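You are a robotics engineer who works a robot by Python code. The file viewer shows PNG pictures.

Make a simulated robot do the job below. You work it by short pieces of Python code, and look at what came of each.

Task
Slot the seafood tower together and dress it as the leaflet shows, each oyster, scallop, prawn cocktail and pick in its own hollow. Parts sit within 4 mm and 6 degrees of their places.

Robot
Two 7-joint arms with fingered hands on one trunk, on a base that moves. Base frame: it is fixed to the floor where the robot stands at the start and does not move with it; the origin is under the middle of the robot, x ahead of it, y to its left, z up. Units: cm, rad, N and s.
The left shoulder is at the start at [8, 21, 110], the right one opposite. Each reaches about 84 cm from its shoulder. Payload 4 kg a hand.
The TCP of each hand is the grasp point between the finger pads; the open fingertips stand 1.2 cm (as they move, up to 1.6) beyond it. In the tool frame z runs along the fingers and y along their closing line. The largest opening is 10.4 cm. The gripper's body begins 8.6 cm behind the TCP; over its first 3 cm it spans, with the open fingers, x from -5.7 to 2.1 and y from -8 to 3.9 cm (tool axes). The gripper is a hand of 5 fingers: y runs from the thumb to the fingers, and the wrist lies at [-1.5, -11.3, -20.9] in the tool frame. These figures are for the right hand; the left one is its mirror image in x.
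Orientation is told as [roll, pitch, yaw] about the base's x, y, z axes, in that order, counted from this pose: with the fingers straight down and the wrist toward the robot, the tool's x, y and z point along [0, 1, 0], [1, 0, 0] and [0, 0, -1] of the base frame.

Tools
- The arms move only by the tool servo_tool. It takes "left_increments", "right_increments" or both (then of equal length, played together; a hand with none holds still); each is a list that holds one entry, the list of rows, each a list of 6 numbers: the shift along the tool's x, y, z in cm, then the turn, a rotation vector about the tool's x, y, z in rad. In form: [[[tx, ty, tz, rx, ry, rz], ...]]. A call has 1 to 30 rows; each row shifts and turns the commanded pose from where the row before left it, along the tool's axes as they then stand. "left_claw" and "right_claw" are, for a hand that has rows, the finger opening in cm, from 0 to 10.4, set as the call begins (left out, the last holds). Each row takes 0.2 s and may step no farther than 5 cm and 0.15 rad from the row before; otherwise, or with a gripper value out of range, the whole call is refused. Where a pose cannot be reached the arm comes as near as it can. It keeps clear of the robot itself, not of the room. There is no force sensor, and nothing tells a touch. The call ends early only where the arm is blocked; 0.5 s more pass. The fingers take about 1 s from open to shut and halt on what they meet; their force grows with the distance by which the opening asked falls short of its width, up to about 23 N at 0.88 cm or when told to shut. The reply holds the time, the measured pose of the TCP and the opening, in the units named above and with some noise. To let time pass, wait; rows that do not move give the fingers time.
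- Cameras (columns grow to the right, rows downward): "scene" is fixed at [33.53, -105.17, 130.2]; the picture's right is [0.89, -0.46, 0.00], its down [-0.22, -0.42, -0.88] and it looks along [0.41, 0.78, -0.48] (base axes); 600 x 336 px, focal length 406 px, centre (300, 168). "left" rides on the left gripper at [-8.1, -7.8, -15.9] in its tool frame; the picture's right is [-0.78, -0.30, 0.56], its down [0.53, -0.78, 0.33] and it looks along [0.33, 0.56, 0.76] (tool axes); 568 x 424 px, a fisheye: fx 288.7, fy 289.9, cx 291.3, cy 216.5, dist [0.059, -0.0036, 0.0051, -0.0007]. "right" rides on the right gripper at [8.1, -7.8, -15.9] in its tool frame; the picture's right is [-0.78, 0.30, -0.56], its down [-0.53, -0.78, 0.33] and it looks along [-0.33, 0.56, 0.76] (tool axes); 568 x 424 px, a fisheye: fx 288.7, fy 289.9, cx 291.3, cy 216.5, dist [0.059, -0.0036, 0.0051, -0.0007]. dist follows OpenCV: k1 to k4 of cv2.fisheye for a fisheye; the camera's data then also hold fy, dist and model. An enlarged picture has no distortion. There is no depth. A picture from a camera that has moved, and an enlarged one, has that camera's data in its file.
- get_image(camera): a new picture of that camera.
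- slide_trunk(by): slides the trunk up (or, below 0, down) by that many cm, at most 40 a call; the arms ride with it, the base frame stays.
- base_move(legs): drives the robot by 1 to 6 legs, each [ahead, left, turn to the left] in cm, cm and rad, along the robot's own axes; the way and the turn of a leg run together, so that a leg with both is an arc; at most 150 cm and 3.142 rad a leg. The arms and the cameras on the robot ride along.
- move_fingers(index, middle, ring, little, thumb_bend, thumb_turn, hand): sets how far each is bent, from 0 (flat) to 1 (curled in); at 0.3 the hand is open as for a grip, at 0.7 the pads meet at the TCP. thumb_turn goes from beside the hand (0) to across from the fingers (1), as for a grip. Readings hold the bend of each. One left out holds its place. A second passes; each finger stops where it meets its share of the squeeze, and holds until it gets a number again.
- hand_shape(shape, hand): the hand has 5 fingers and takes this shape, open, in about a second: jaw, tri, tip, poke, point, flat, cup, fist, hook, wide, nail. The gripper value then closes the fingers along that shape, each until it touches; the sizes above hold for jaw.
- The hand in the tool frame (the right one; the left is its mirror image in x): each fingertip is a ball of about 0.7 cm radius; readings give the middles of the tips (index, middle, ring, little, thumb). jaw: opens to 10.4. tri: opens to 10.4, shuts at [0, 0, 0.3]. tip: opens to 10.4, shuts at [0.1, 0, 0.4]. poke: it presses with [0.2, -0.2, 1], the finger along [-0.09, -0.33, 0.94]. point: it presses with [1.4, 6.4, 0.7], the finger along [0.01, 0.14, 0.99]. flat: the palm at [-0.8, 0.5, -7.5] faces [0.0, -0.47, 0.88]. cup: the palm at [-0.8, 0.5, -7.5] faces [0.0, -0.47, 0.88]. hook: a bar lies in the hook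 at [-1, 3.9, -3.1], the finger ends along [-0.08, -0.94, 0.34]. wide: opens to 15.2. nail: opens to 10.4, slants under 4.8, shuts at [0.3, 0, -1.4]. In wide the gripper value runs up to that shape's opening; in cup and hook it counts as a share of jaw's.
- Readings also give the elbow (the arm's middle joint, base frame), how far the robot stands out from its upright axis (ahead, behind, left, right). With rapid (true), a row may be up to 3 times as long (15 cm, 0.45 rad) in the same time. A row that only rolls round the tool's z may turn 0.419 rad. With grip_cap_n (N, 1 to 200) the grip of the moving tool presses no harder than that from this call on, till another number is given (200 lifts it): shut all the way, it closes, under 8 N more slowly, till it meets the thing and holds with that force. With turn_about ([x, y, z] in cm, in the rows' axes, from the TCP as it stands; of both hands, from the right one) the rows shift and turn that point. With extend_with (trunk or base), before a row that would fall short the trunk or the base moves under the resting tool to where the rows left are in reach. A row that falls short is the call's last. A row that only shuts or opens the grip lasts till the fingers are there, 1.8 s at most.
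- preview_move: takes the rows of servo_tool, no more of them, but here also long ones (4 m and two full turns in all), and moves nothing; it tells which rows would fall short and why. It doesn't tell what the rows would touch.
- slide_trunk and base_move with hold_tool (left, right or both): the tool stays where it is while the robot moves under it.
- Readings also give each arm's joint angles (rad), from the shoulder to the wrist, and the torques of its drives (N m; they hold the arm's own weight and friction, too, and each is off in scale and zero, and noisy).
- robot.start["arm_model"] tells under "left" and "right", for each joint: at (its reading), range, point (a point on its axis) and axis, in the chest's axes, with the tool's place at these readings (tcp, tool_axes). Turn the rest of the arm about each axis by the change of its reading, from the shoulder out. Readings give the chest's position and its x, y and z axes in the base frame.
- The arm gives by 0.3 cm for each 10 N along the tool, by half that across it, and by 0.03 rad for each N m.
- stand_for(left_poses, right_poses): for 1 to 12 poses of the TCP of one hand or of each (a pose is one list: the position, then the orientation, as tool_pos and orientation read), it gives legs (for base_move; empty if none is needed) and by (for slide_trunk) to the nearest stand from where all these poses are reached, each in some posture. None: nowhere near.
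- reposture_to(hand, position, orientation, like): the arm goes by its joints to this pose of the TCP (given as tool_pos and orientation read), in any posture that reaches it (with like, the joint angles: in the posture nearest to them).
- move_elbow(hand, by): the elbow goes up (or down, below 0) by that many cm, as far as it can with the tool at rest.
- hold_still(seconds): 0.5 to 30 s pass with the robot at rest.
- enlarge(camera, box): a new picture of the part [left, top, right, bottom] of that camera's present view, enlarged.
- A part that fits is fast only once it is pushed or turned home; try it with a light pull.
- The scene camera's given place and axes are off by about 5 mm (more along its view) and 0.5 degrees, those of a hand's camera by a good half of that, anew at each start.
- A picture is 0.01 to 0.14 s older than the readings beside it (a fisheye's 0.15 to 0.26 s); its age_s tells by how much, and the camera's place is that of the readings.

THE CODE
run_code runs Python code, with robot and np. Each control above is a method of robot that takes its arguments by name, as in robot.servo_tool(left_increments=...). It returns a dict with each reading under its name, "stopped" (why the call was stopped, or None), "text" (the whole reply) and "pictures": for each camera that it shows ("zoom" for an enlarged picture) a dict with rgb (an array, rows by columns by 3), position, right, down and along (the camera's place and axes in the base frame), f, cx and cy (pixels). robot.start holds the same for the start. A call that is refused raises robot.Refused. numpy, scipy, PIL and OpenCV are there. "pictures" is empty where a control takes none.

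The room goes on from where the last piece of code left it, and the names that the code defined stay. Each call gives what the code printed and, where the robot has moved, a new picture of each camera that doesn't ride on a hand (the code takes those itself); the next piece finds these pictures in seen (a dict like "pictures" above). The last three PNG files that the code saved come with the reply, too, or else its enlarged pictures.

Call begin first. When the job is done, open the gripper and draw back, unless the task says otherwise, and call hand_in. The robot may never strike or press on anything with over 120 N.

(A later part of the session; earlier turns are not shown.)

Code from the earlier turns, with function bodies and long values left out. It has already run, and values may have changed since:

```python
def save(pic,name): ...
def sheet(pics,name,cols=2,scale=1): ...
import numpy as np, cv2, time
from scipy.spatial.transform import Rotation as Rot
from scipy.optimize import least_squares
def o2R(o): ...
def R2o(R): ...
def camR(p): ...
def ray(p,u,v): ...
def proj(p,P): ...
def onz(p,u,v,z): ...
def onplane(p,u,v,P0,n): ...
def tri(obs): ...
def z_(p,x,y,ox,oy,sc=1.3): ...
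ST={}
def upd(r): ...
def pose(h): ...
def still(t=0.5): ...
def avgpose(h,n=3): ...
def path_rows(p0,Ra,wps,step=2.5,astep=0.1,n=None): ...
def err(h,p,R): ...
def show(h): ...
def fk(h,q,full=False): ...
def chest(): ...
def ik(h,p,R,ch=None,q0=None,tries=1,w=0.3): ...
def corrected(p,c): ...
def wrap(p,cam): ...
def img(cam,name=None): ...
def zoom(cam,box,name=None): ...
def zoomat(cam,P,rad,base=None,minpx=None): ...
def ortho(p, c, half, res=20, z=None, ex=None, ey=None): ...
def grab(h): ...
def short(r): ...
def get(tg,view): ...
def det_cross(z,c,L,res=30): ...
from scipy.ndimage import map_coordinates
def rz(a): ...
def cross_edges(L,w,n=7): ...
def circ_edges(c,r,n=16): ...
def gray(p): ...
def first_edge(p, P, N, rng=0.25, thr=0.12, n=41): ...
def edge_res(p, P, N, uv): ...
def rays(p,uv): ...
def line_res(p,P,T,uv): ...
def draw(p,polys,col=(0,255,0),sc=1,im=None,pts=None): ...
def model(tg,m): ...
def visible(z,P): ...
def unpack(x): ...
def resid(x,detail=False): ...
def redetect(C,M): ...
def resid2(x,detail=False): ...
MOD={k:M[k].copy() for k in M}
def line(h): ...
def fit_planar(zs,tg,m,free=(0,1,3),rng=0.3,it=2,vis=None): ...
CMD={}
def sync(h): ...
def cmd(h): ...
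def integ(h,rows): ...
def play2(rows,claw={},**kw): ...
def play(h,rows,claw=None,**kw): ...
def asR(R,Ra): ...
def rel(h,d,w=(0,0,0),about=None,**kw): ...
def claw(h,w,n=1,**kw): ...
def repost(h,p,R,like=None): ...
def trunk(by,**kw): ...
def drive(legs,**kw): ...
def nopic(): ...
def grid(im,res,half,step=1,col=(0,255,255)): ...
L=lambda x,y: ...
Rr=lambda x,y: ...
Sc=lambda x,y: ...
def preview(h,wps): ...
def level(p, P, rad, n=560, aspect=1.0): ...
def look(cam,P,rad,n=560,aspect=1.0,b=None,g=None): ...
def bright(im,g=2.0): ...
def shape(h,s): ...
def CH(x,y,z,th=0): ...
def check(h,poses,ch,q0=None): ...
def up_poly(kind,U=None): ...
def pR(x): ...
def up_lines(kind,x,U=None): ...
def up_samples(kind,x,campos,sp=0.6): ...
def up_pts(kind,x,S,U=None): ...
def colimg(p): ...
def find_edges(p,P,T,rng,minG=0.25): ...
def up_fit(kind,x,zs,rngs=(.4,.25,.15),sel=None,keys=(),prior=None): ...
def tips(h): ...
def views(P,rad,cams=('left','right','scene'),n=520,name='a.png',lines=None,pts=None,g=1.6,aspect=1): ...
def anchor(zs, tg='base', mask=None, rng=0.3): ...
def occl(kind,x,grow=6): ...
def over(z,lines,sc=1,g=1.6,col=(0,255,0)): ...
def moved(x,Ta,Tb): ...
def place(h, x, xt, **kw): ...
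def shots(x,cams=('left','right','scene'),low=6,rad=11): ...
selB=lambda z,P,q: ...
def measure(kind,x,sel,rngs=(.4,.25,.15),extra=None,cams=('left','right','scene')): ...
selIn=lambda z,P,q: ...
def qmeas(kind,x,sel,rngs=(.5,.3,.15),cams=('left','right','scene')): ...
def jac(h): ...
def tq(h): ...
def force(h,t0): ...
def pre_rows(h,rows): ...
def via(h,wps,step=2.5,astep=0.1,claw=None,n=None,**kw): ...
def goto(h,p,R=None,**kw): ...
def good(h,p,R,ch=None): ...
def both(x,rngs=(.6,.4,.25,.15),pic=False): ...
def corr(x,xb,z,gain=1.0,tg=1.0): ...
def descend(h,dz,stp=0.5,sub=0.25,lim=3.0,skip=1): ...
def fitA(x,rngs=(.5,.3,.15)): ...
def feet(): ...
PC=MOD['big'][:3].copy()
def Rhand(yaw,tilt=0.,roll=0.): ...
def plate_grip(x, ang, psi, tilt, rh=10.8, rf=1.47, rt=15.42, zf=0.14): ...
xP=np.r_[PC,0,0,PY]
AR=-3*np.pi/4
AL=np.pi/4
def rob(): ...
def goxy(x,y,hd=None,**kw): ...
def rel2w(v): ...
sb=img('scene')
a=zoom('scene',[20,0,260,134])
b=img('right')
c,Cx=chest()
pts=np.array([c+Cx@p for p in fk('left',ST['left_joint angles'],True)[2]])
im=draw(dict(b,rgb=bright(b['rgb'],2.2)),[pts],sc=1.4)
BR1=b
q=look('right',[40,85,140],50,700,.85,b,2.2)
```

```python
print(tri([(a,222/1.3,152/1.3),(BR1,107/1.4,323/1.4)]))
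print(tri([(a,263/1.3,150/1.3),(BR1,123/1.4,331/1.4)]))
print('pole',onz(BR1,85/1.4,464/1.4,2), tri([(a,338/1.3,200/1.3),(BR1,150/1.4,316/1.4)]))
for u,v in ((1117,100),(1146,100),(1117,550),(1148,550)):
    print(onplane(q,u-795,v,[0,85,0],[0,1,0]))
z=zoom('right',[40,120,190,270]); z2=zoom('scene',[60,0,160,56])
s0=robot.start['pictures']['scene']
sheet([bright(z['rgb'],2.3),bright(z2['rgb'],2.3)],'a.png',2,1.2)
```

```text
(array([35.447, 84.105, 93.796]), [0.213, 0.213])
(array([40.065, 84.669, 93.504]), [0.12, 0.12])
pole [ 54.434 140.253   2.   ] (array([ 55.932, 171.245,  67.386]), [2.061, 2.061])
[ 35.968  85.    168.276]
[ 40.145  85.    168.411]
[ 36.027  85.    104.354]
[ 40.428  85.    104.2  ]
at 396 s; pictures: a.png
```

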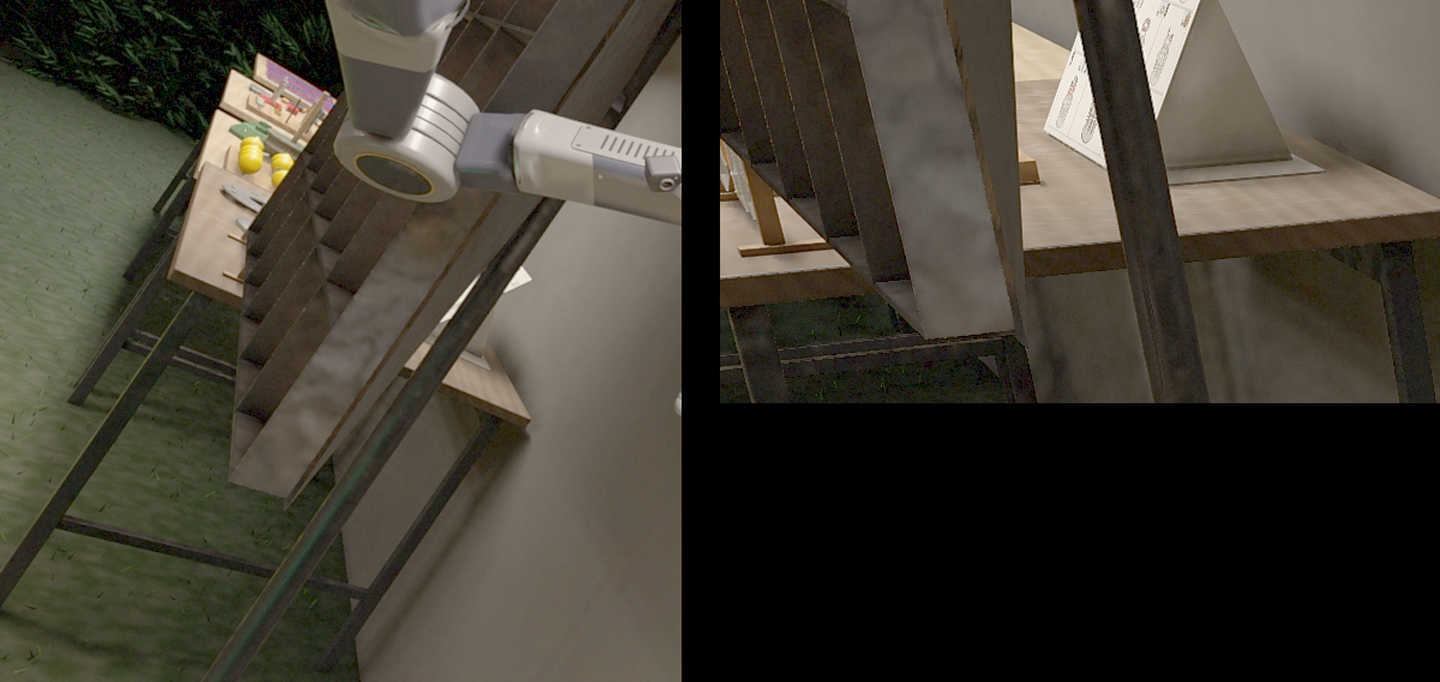

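```python
goxy(9,27.5); show('left'); show('right')
goto('right',[40,-8,133],[0,-.38,.9],astep=.12)
gr=plate_grip(xP,AR,.3,.38); gl=plate_grip(xP,AL,.3,.38)
r=rob()
for zt in(108,115):
    ch=CH(r[0],r[1],zt,r[2]); print(ik('right',gr[0],gr[1],ch),ik('left',gl[0],gl[1],ch),sep='\n')
```

```text
drive None  [9.26, 26.8, -0.299]
left pos [57.11, 38.97, 127.63] ori [0.029, -0.362, -1.493] open 10.38 q [1.443, 1.105, -1.208, 1.733, 1.977, -1.388, -0.986] elb [32.1, 69.69, 130.99]
right pos [42.9, -11.83, 134.96] ori [0.005, -0.951, 1.239] open 6.33 q [1.223, 1.126, -1.145, 1.182, 2.618, -1.731, -1.381] elb [9.77, -21.82, 131.71]
(array([ 0.919,  0.638, -1.373,  1.717,  1.475, -1.179, -0.993]), 0.0, 0.83, array([ 14.793, -12.615,  83.769]))
(array([ 0.971,  1.082, -1.297,  0.96 ,  2.036, -1.641, -1.698]), 0.0, 0.37, array([42.269, 62.537, 93.44 ]))
(array([ 0.943,  0.439, -1.342,  1.565,  1.37 , -1.214, -1.221]), 0.0, 0.79, array([12.72 , -7.787, 87.742]))
(array([ 0.897,  0.974, -1.257,  0.785,  1.93 , -1.63 , -1.863]), 0.0, 0.38, array([42.082, 60.056, 97.639]))
at 400 s; pictures: scene
```

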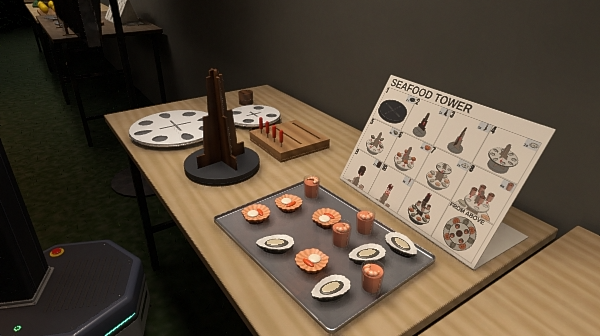

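```python
TL=.34
gr=plate_grip(xP,AR,.3,TL); gl=plate_grip(xP,AL,.3,TL); print(gr[2])
for h in('left','right'): shape(h,'tri'); claw(h,3.1)
goto('right',gr[0]+[0,0,42],gr[1]); goto('left',gl[0]+[0,0,42],gl[1]); show('left'); show('right')
trunk(-16); show('left'); trunk(-16); show('left'); show('right')
zs=[zoomat(c,PC,8) for c in('left','right','scene')]
for z in zs: print(z['cam'],fit_planar([z],'big',MOD['big'])[0][[0,1,3]]-MOD['big'][[0,1,3]])
sheet([img('left'),img('right')],'a.png',2,1.2)
```

```text
3.498737741813996
left pos [63.02, 36.95, 119.28] ori [-0.002, -0.342, -1.944] open 3.23 q [0.991, 1.145, -1.23, 1.089, 2.028, -1.67, -1.548] elb [42.35, 63.54, 132.08]
right pos [47.1, 13.79, 119.27] ori [-0.004, -0.34, 1.208] open 3.1 q [0.909, 1.159, -1.63, 1.817, 1.831, -0.84, -0.85] elb [18.31, -21.96, 133.1]
trunk None  [9.26, 27.03, 129.11]
left pos [63.11, 36.94, 103.26] ori [0.001, -0.341, -1.939] open 3.23 q [0.993, 1.155, -1.25, 1.086, 2.044, -1.658, -1.552] elb [42.29, 63.64, 116.38]
trunk None  [9.21, 27.16, 113.41]
left pos [62.89, 36.96, 87.29] ori [0.002, -0.341, -1.941] open 3.23 q [0.993, 1.148, -1.248, 1.084, 2.037, -1.656, -1.557] elb [42.34, 63.49, 100.41]
right pos [46.83, 13.87, 87.28] ori [-0.004, -0.34, 1.208] open 3.1 q [0.911, 1.157, -1.637, 1.813, 1.833, -0.836, -0.86] elb [18.39, -21.84, 101.7]
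left [-0.089  0.285 -0.   ]
right [-0.141 -0.04  -0.004]
scene [-0.002  0.012  0.001]
at 417 s; pictures: scene, a.png
```

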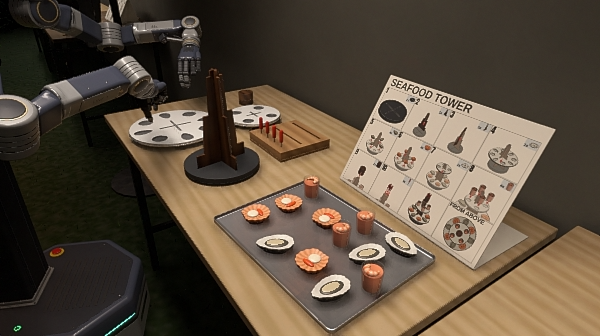

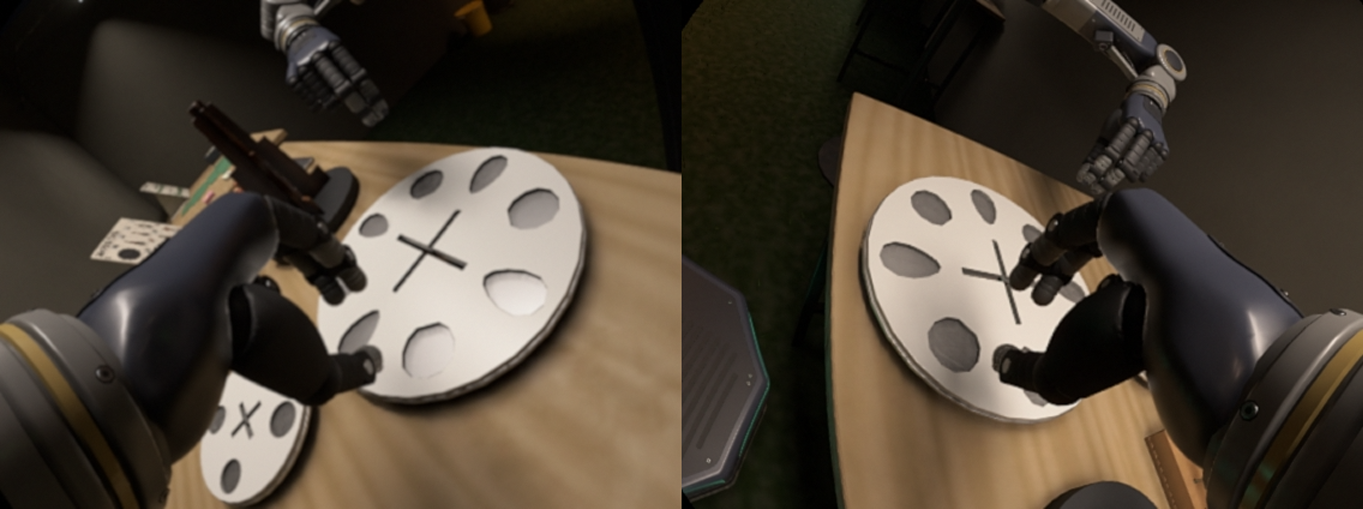

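```python
CT={'left':np.array([-8.1,-7.8,-15.9]),'right':np.array([8.1,-7.8,-15.9])}
def best(h):
    p,R=pose(h); c=img(h)['raw']['position']; return (p+2*(c-R@CT[h]))/3,R
def sync(h): CMD[h]=best(h)
def goto2(T,step=1.0,astep=.05,n=None,claw={},**kw):
    if n is None:
        n=max(len(path_rows(*cmd(h),[T[h]],step,astep)) for h in T)
    rows={h:path_rows(*cmd(h),[T[h]],n=n) for h in T}
    if n>4 and n<=30:
        r=robot.preview_move(**{h+'_increments':[rows[h]] for h in T})
        if 'every row' not in r['text']: raise RuntimeError('PREVIEW '+r['text'])
    r=play2(rows,claw,**kw)
    if r['stopped']: raise RuntimeError('stopped')
def rel2(d,w=(0,0,0),about=(0,0,0),**kw):
    W=Rot.from_rotvec(w).as_matrix(); a=np.array(about,float)
    goto2({h:(a+W@(cmd(h)[0]-a)+np.array(d,float),W@cmd(h)[1]) for h in('left','right')},**kw)
def claw2(w,**kw):
    play2({h:[[0]*6] for h in('left','right')},{h:w for h in('left','right')},**kw); return ST['left_opening'],ST['right_opening']
sync('left'); sync('right')
goto2({'left':(gl[0]+[0,0,1.6],gl[1]),'right':(gr[0]+[0,0,1.6],gr[1])},1.5); still()
def gripview(name='a.png',rad=3.5,pts=True):
    ims=[]
    for cam,h in(('left','left'),('right','left'),('scene','left'),('right','right'),('left','right'),('scene','right')):
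        q=look(cam,cmd(h)[0]-[0,0,.5],rad,460,.75,g=1.5)
        if pts: q['rgb']=draw(q,[],pts=tips(h)[[0,1,4]])
        ims.append(q)
    sheet(ims,name,3)
for h in('left','right'): print(h,best(h)[0]-cmd(h)[0],err(h,*cmd(h))[1],(tips(h)[[0,1,4]]-PC).round(2).tolist())
gripview()
```

```text
left [0.069 0.014 0.06 ] [0.002 0.001 0.002] [[6.22, 9.67, 1.9], [7.74, 9.04, 1.87], [8.56, 13.49, 0.43]]
right [0.048 0.152 0.063] [-0.001  0.    -0.004] [[-7.92, -9.05, 1.93], [-6.2, -9.72, 1.92], [-8.61, -13.5, 0.5]]
at 420 s; pictures: scene, a.png
```

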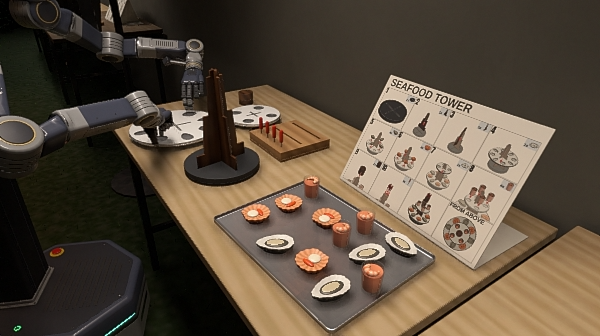

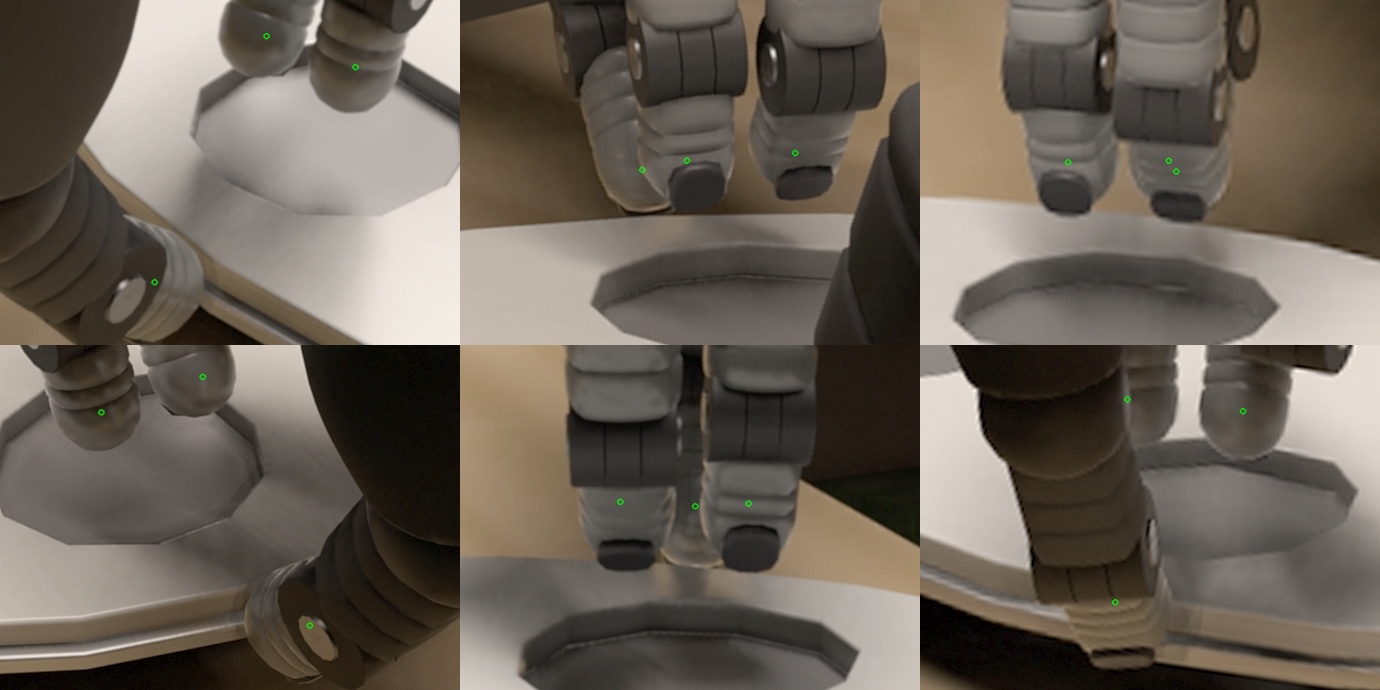

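```python
t0={h:tq(h) for h in('left','right')}
rel2([0,0,-.8],n=3); t0={h:tq(h) for h in('left','right')}
rel2([0,0,-.8],n=4); print([force(h,t0[h]).round(1) for h in t0])
print(claw2(0,grip_cap_n=5)); still(); print(claw2(0,grip_cap_n=18)); still()
print([force(h,t0[h]).round(1) for h in t0])
for h in('left','right'): print(h,ST[h+'_opening'],best(h)[0]-cmd(h)[0],err(h,*cmd(h))[1],(tips(h)[[0,1,4]]-PC).round(2).tolist())
gripview(pts=False)
```

```text
[array([0.3, 0.6, 0.6]), array([ 0.1, -0.6,  0.8])]
(1.76, 1.86)
(1.38, 1.6)
[array([ 1.1, -0.5,  9.3]), array([-0.1,  1.1,  7.7])]
left 1.26 [ 0.119 -0.124  0.524] [0.004 0.005 0.003] [[6.67, 10.68, -0.06], [8.21, 9.95, -0.11], [8.52, 12.74, -0.82]]
right 1.73 [-0.05   0.038  0.455] [-0.004 -0.    -0.002] [[-8.1, -10.03, 0.01], [-6.63, -10.67, -0.12], [-8.51, -12.84, -0.74]]
at 425 s; pictures: scene, a.png
```

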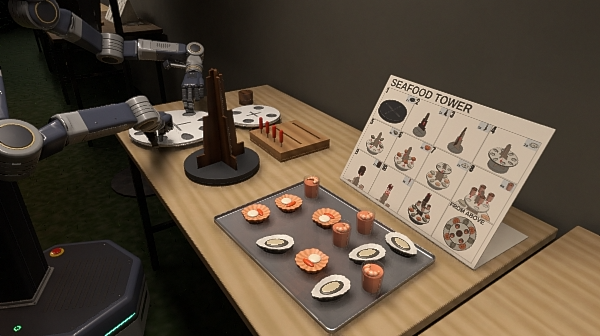

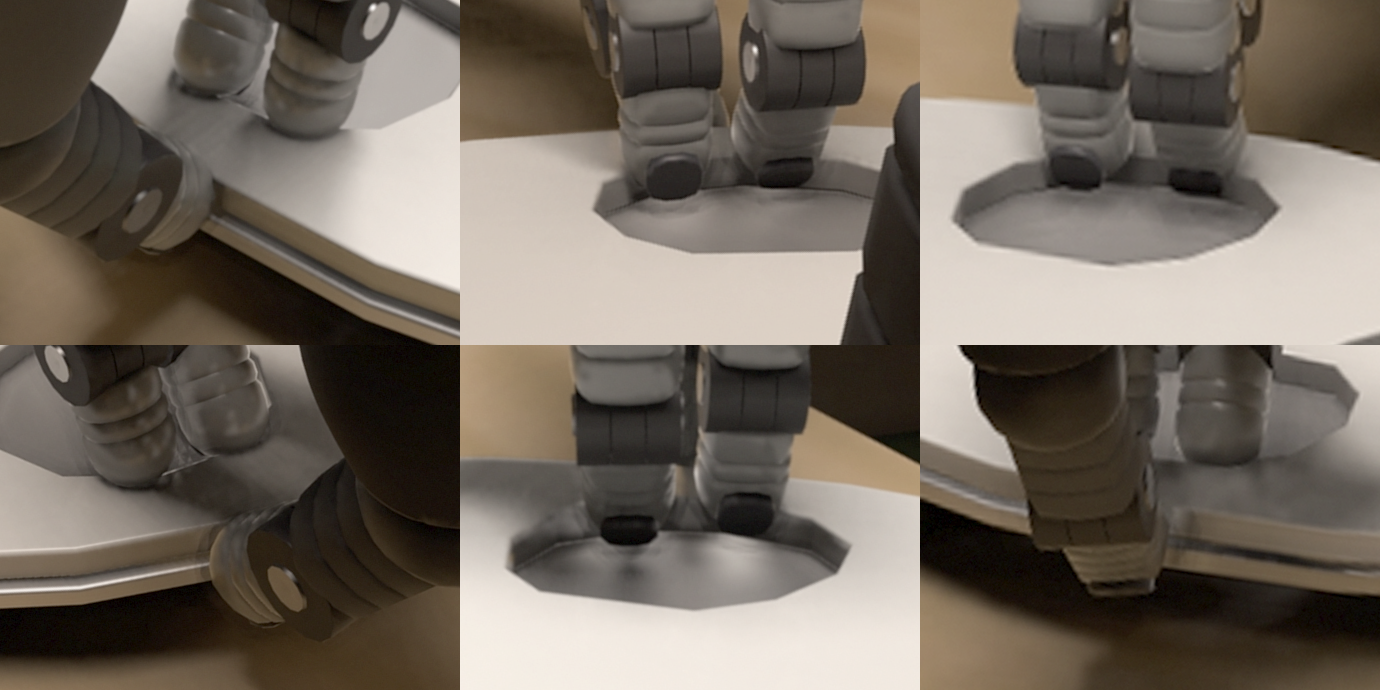

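```python
lib10=r'''
def plate_edges(tg):
    m=MOD[tg]; P,N=cross_edges(m[4],m[5],7 if tg=='big' else 4)
    if tg=='small':
        for k in range(4):
            a,b=circ_edges(rz(np.pi/4+k*np.pi/2)@[m[6],0,0],m[7]); P=np.r_[P,a]; N=np.r_[N,b]
    else:
        for poly in HOLL:
            for i in range(len(poly)):
                a,b=poly[i],poly[(i+1)%len(poly)]; d=(b-a)/np.linalg.norm(b-a); n=np.array([d[1],-d[0],0])
                for t in(.3,.7): P=np.r_[P,[a+t*(b-a)]]; N=np.r_[N,[n]]
    return P,N
_o=[(13.56,0),(13.13,1.15),(12.1,1.8),(10.7,1.8),(9.2,1.35),(8.05,.65),(7.6,0)]; _o=np.array([(a,b,0) for a,b in _o+[(a,-b) for a,b in _o[-2:0:-1]]])
_s=np.array([(10.82+2.46*np.cos(a),2.46*np.sin(a),0) for a in np.arange(10)*np.pi/5])
HOLL=[_o@rz(k*np.pi/2).T for k in range(4)]+[_s@rz(np.pi/4+k*np.pi/2).T for k in range(4)]
def plate_lines(tg,x):
    m=MOD[tg]; L,w=m[4],m[5]; c=np.concatenate([np.array([(w,-w,0),(L,-w,0),(L,w,0)])@rz(k*np.pi/2).T for k in range(4)]); out=[np.r_[c,c[:1]]]
    a=np.linspace(0,2*np.pi,41); ci=np.c_[np.cos(a),np.sin(a),0*a]
    out+=[np.r_[h,h[:1]] for h in HOLL]+[ci*14.58] if tg=='big' else [ci*m[7]+rz(np.pi/4+k*np.pi/2)@[m[6],0,0] for k in range(4)]+[ci*RS]
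    return [o@pR(x).T+x[:3] for o in out]
RS=9.55
def plate_fit(tg,x,zs,rngs=(.6,.35,.2),mask=None,prior=(.005,.005,.005,.05,.05,.05)):
    x=np.array(x,float); x0=x.copy(); P0,N0=plate_edges(tg); T0=np.cross([0,0,1.],N0)
    for rng in rngs:
        R=pR(x); ob=[]
        for z in zs:
            if z['position'][2]<x[2]+3: continue
            P=P0@R.T+x[:3]; uv,ok,off=first_edge(z,P,N0@R.T,rng)
            if mask is not None: ok&=mask(z,P)
            g=gray(z); u=proj(z,P+(rng+.05)*N0@R.T); ok&=map_coordinates(g,[u[:,1],u[:,0]],order=1,mode='nearest')>0.62*np.percentile(g,93)
            ob.append((z,uv,ok))
        def f(v):
            R=pR(v); return np.concatenate([line_res(z,P0[ok]@R.T+v[:3],T0[ok]@R.T,uv[ok]) for z,uv,ok in ob if ok.sum()]+[(v-x0)*np.array(prior)])
        o=least_squares(f,x,loss='cauchy',f_scale=rng/6); x=o.x
    r=o.fun[:-6]; print(' fit',tg,x[:3].round(3),np.round(x[3:],4).tolist(),'med %.3f'%np.median(np.abs(r)),'in %.2f'%(np.abs(r)<.05).mean(),[int(b[2].sum()) for b in ob]); return x
'''
open('lib10.py','w').write(lib10); exec(lib10)
def pshots(x,rad=15,cams=('left','right','scene')):
    Zs=[]
    for c in cams:
        b=img(c); z=zoomat(c,x[:3],rad*(.55 if c=='scene' else .9),b)
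        if z is not None: Zs.append(z)
    return Zs
Zs=pshots(xP); x=plate_fit('big',xP,Zs)
rel2([0,0,1.5],n=8); still(1); print(ST['left_opening'],ST['right_opening'],[force(h,t0[h]).round(1) for h in t0])
Zs=pshots(x); x1=plate_fit('big',x+[0,0,.9,0,0,0],Zs,(1,.6,.35,.2))
sheet([over(z,plate_lines('big',x1),g=1.2) for z in Zs],'b.png',3); gripview(pts=False)
```

```text
fit big [55.181 25.705 77.264] [-0.0027, -0.0035, 0.1193] med 0.032 in 0.74 [176, 115, 114]
0.0 0.0 [array([0.1, 0.4, 0.3]), array([-0.2, -0.9,  0.5])]
 fit big [55.079 25.795 77.299] [-0.0006, -0.006, 0.132] med 0.034 in 0.68 [173, 123, 93]
at 428 s; pictures: scene, b.png, a.png
```

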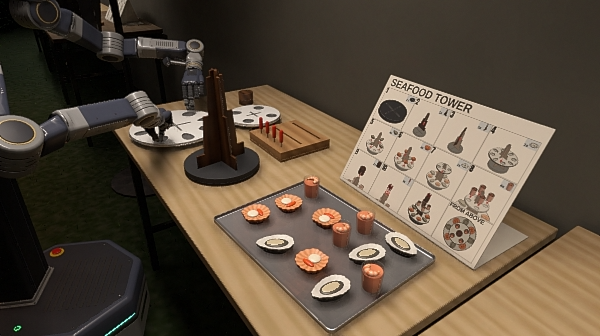

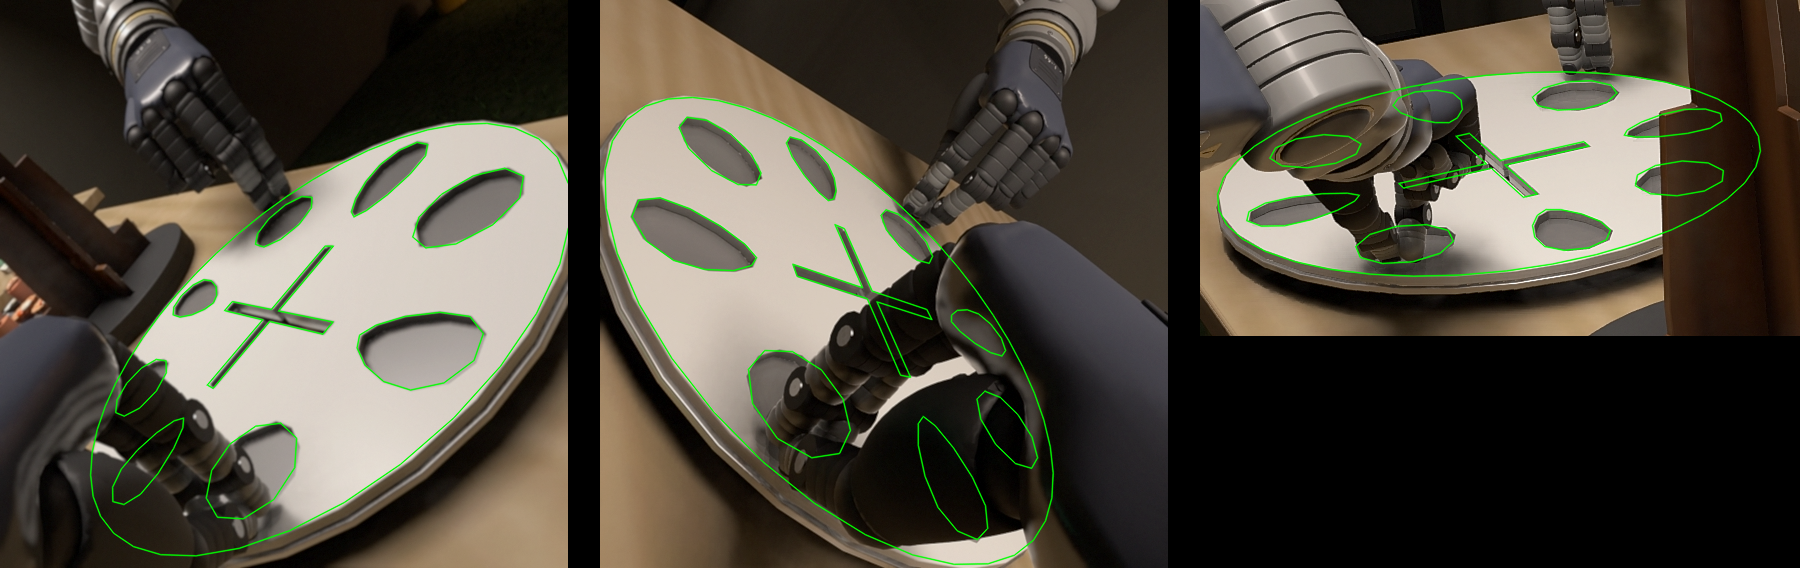

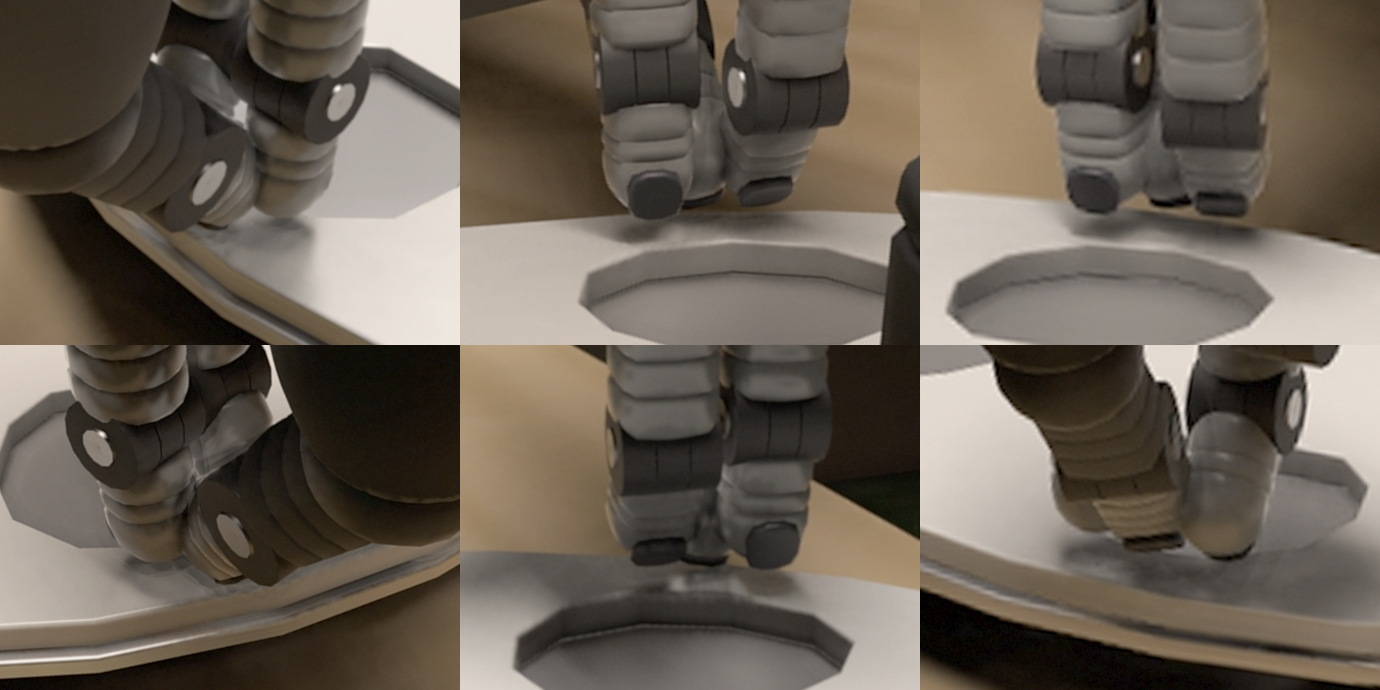

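```python
rel2([0,0,2.0],n=3); claw2(2.6,grip_cap_n=200); still()
Zs=pshots(x1); xP=plate_fit('big',x1,Zs); xP[2:5]=[77.32,0,0]; print(xP,ST['left_fingertips'],ST['right_fingertips'])
def plate_grip2(x,ang,psi,tilt,rh=10.8,rt=15.3,zt=-1.33,half=1.7):
    er=rz(ang)@[1,0,0]; u=rz(ang+psi)@[1,0,0]; d=-rh*np.cos(psi)+np.sqrt(rt**2-(rh*np.sin(psi))**2)
    Tm=rh*er+d*u+[0,0,zt]; R=Rhand(ang+psi+np.pi,tilt); p=Tm-R@[0,-half,.3]
    W=pR(x); return x[:3]+W@p, W@R
TL=.54
gr=plate_grip2(xP,AR,.27,TL); gl=plate_grip2(xP,AL,.27,TL); G={'left':gl,'right':gr}
goto2({h:(G[h][0]-3.0*G[h][1][:,2]+[0,0,.3],G[h][1]) for h in G},.8,.04); show('left'); show('right')
goto2({h:(G[h][0]+[0,0,.45],G[h][1]) for h in G},.5); still()
def rep():
    for h in('left','right'):
        p,R=best(h); t=(p+np.array(ST[h+'_fingertips'])[[0,1,4]]@R.T-xP[:3]); print(h,ST[h+'_opening'],'dev',(p-cmd(h)[0]).round(2),'r,z',np.c_[np.hypot(t[:,0],t[:,1]),t[:,2]].round(2).tolist())
rep(); gripview()
```

```text
fit big [55.083 25.637 77.285] [-0.0045, -0.0031, 0.135] med 0.040 in 0.60 [177, 123, 142]
[55.083 25.637 77.32   0.     0.     0.135] [[-0.74, 2.01, 0.34], [0.94, 1.98, 0.39], [2.46, -0.64, -5.49], [3.67, -0.85, -6.17], [0.0, -2.11, 0.32]] [[0.82, 2.04, 0.42], [-0.8, 1.97, 0.43], [-2.55, -0.69, -5.65], [-3.54, -0.77, -6.19], [0.04, -2.14, 0.29]]
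left pos [63.43, 38.65, 80.16] ori [-0.005, -0.543, -1.949] open 2.63 q [0.892, 1.037, -1.208, 0.689, 2.082, -1.787, -1.881] elb [42.84, 60.7, 97.55]
right pos [46.8, 12.62, 80.0] ori [0.005, -0.543, 1.188] open 2.43 q [1.098, 0.831, -1.721, 1.623, 1.965, -0.904, -1.354] elb [12.28, -17.9, 93.08]
left 2.63 dev [0.   0.05 0.  ] r,z [[12.07, 1.0], [12.47, 0.93], [15.68, -1.11]]
right 2.43 dev [-0.1  -0.11 -0.02] r,z [[12.47, 0.93], [12.14, 0.88], [15.83, -1.12]]
at 435 s; pictures: scene, a.png
```

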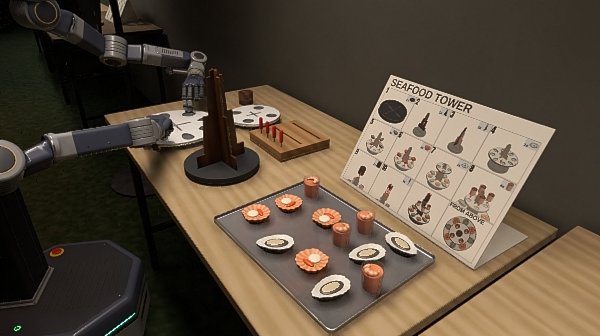

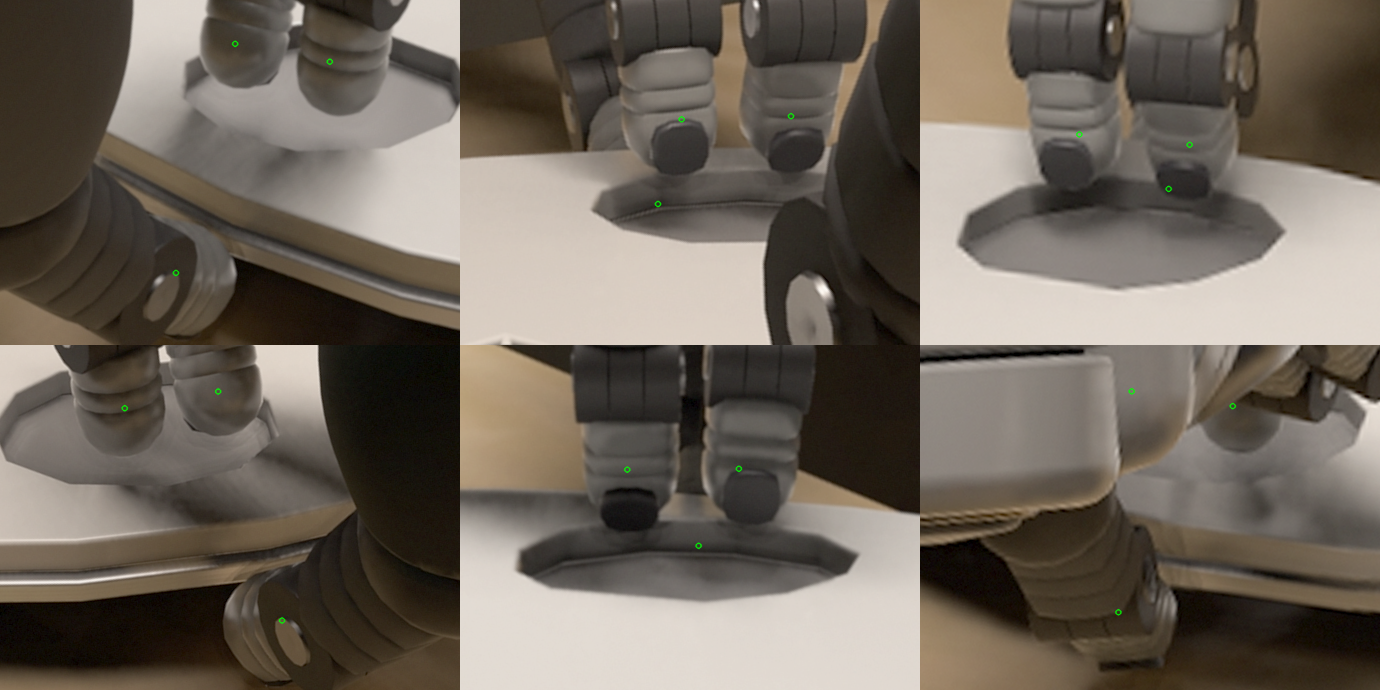

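```python
t0={h:tq(h) for h in('left','right')}; FF=lambda:[force(h,t0[h]).round(1).tolist() for h in t0]
rel2([0,0,-.45],n=3); print(FF()); rep()
print(claw2(0,grip_cap_n=4)); still(); print(FF()); rep()
rel2([0,0,-.12],n=2); print(FF())
print(claw2(0,grip_cap_n=9)); still(); print(FF()); rep(); gripview(pts=False)
```

```text
[[-0.3, -0.5, 0.2], [-0.1, -0.9, 2.4]]
left 2.63 dev [0.04 0.03 0.16] r,z [[12.06, 0.71], [12.47, 0.64], [15.68, -1.4]]
right 2.42 dev [-0.01 -0.02  0.04] r,z [[12.35, 0.54], [12.02, 0.48], [15.57, -1.5]]
(1.86, 1.66)
[[0.2, -1.1, -0.3], [-0.2, -0.2, 0.7]]
left 1.86 dev [ 0.03 -0.02  0.11] r,z [[12.41, 0.38], [12.73, 0.41], [15.27, -1.2]]
right 1.66 dev [-0.07 -0.03  0.03] r,z [[12.81, 0.32], [12.36, 0.29], [15.26, -1.23]]
[[0.5, -0.6, 2.3], [-0.1, 0.8, 2.4]]
(1.69, 1.72)
[[0.8, -0.7, 1.9], [0.4, 1.7, 2.1]]
left 1.67 dev [-0.06 -0.01  0.19] r,z [[12.33, 0.37], [12.69, 0.36], [15.2, -1.22]]
right 1.68 dev [-0.03 -0.06  0.12] r,z [[12.76, 0.33], [12.29, 0.3], [15.22, -1.3]]
at 439 s; pictures: scene, a.png
```

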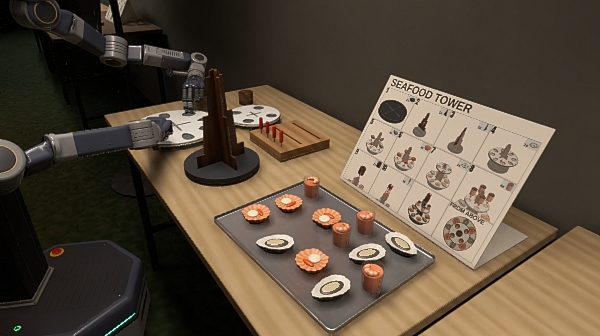

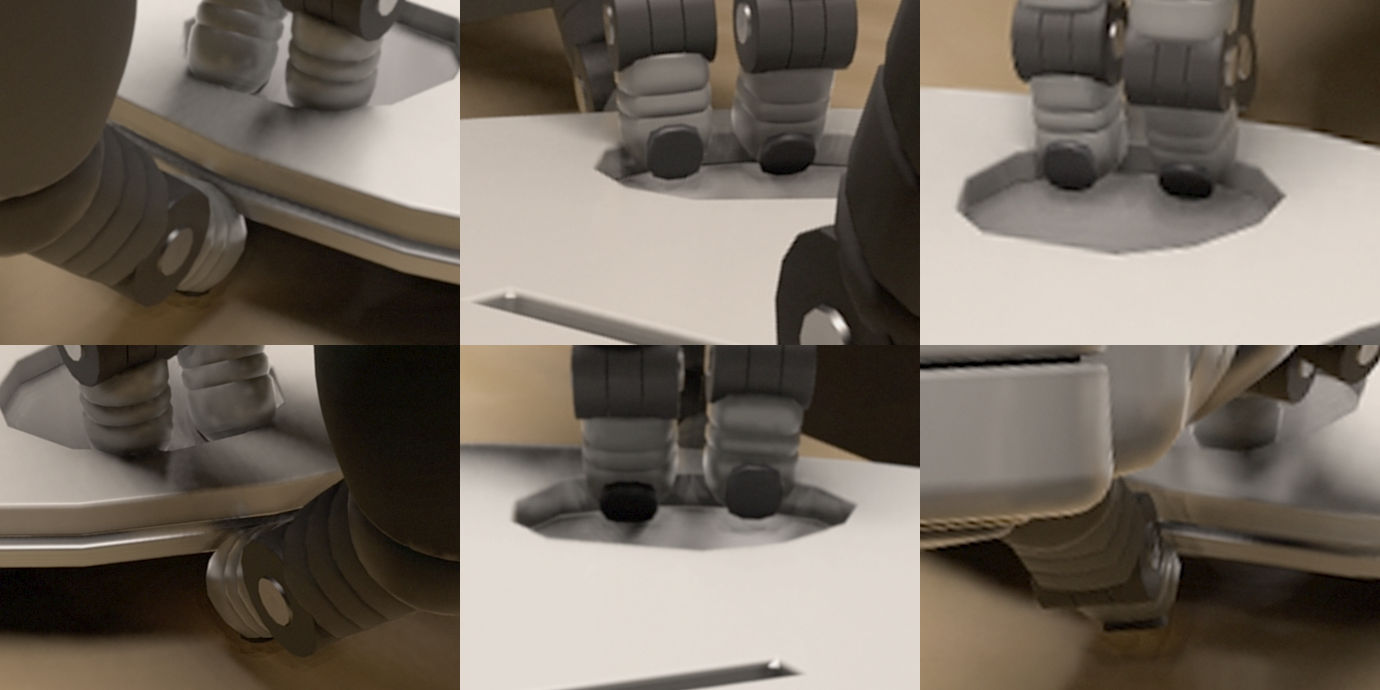

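```python
print(claw2(0,grip_cap_n=13)); still(); rep()
rel2([0,0,1.5],n=8); still(1); print(FF()); rep()
Zs=pshots(xP); x1=plate_fit('big',xP+[0,0,1.1,0,0,0],Zs,(1,.6,.35,.2))
still(4); rep(); Zs=pshots(x1); x1=plate_fit('big',x1,Zs,(.35,.2))
gripview(pts=False)
```

```text
(1.67, 1.58)
left 1.66 dev [-0.06 -0.04  0.19] r,z [[12.3, 0.38], [12.81, 0.38], [15.17, -1.22]]
right 1.58 dev [-0.01 -0.08  0.15] r,z [[12.75, 0.37], [12.44, 0.2], [15.19, -1.23]]
[[-0.7, -0.2, -4.7], [-0.3, -0.8, -3.5]]
left 1.56 dev [ 0.14 -0.05  0.01] r,z [[12.5, 1.55], [13.05, 1.66], [15.34, 0.05]]
right 1.54 dev [-0.03  0.07  0.01] r,z [[12.76, 1.66], [12.4, 1.49], [15.18, 0.11]]
 fit big [55.175 25.705 78.563] [-0.0014, -0.0039, 0.1328] med 0.024 in 0.84 [178, 124, 121]
left 1.59 dev [ 0.14 -0.05 -0.  ] r,z [[12.5, 1.54], [12.85, 1.57], [15.34, 0.04]]
right 1.48 dev [-0.02  0.07  0.  ] r,z [[12.76, 1.65], [12.5, 1.69], [15.13, 0.11]]
 fit big [55.184 25.689 78.545] [-0.0032, -0.0063, 0.1331] med 0.024 in 0.84 [177, 125, 120]
at 448 s; pictures: scene, a.png
```

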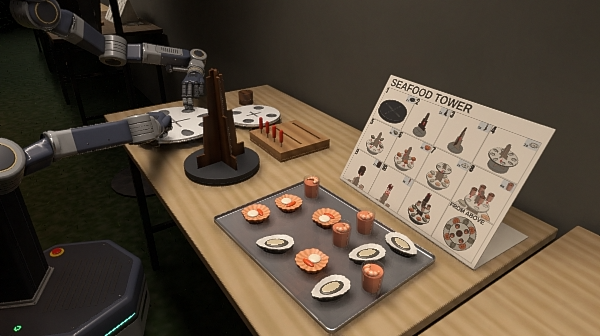

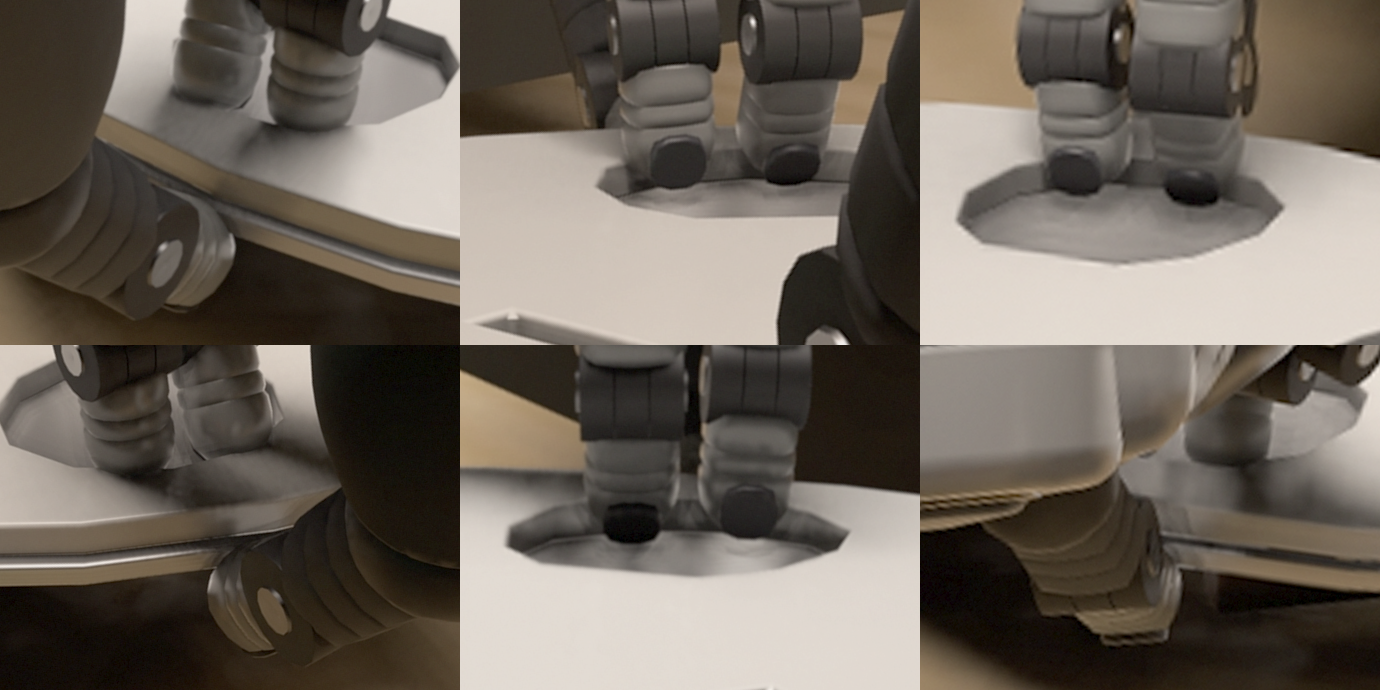

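```python
for i in range(4):
    still(10); Zs=pshots(x1); x1=plate_fit('big',x1,Zs,(.35,.2)); print(ST['left_opening'],ST['right_opening'],ST['left_bend'],ST['right_bend'])
gripview(pts=False)
```

```text
fit big [55.195 25.695 78.557] [-0.001, -0.0037, 0.1347] med 0.023 in 0.86 [174, 123, 121]
1.61 1.45 [0.65, 0.64, 1.0, 1.0, 0.63, 1.0] [0.64, 0.64, 1.0, 1.0, 0.64, 1.0]
 fit big [55.207 25.664 78.553] [-0.0051, -0.0081, 0.1345] med 0.022 in 0.82 [176, 123, 121]
1.56 1.46 [0.65, 0.64, 1.0, 1.0, 0.63, 1.0] [0.64, 0.64, 1.0, 1.0, 0.64, 1.0]
 fit big [55.181 25.665 78.558] [-0.0093, -0.0121, 0.1362] med 0.024 in 0.81 [178, 122, 120]
1.56 1.51 [0.65, 0.64, 1.0, 1.0, 0.63, 1.0] [0.64, 0.65, 1.0, 1.0, 0.64, 1.0]
 fit big [55.184 25.679 78.552] [-0.0078, -0.011, 0.1364] med 0.024 in 0.82 [177, 119, 119]
1.56 1.42 [0.65, 0.65, 1.0, 1.0, 0.63, 1.0] [0.64, 0.64, 1.0, 1.0, 0.64, 1.0]
at 488 s; pictures: scene, a.png
```

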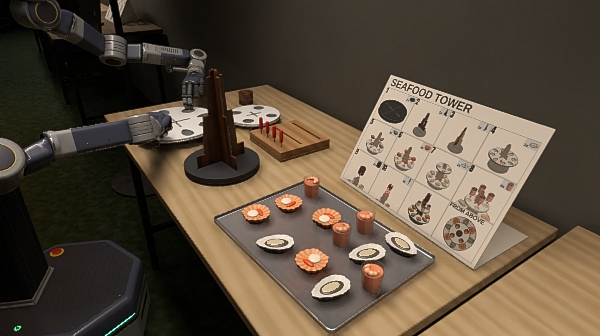

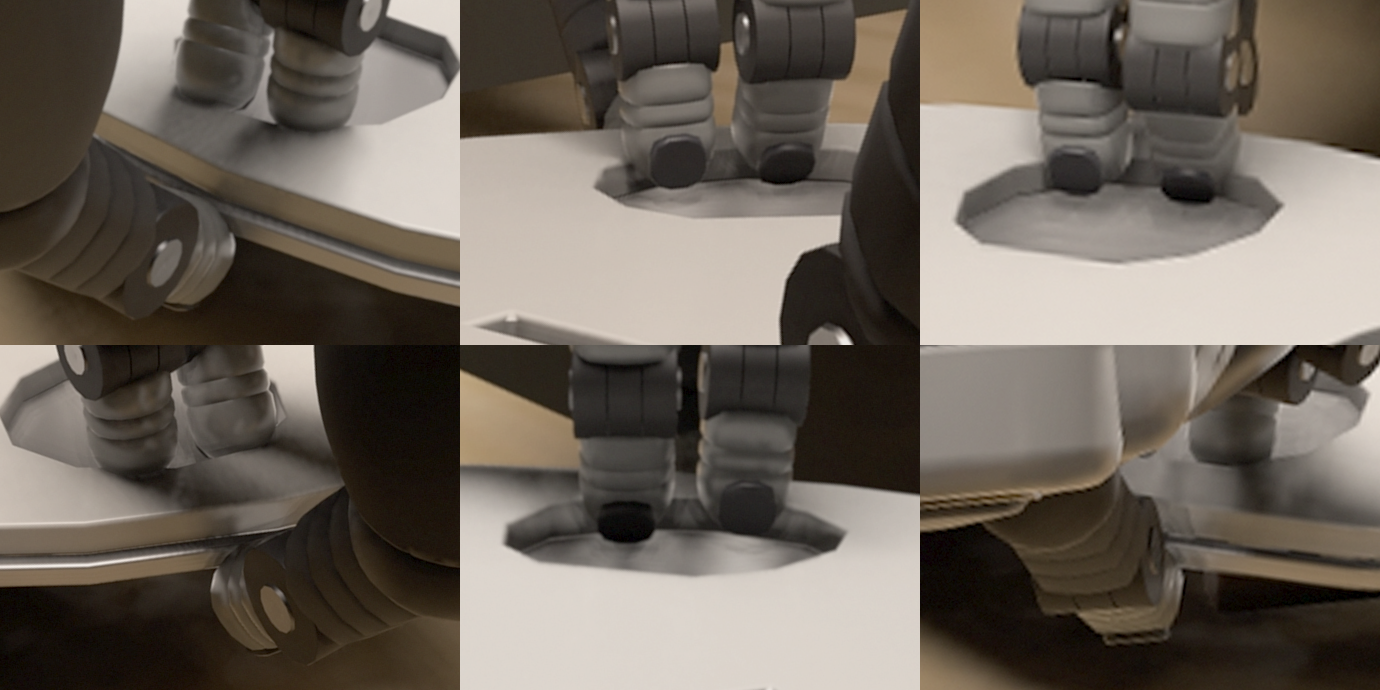

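```python
def frame(): 
    r=rob(); return np.array([r[0],r[1],ST['chest position'][2]]),rz(r[2])
Fa=frame(); trunk(10); print(ST['left_opening'],ST['right_opening']); trunk(18.5); x=moved(x1,Fa,frame()); print(x,ST['left_opening'],ST['right_opening'])
Zs=pshots(x); x=plate_fit('big',x,Zs,(.8,.5,.3,.2)); show('left'); show('right')
gripview(pts=False)
```

```text
trunk None  [9.23, 27.05, 122.91]
0.0 0.0
trunk None  [9.41, 26.97, 141.35]
[ 55.184  25.679 106.862  -0.008  -0.011   0.136] 0.0 0.0
 fit big [ 55.4    28.729 106.634] [-0.0261, -0.2861, 0.0909] med 0.008 in 0.85 [3, 3, 7]
left pos [62.86, 37.17, 107.12] ori [-0.007, -0.542, -1.949] open 0.0 q [0.892, 1.009, -1.244, 0.716, 2.093, -1.738, -1.888] elb [42.43, 60.35, 125.03]
right pos [47.27, 13.98, 106.95] ori [0.004, -0.544, 1.189] open 0.0 q [1.054, 0.803, -1.733, 1.59, 1.951, -0.864, -1.372] elb [13.02, -17.22, 120.71]
at 493 s; pictures: scene, a.png
```

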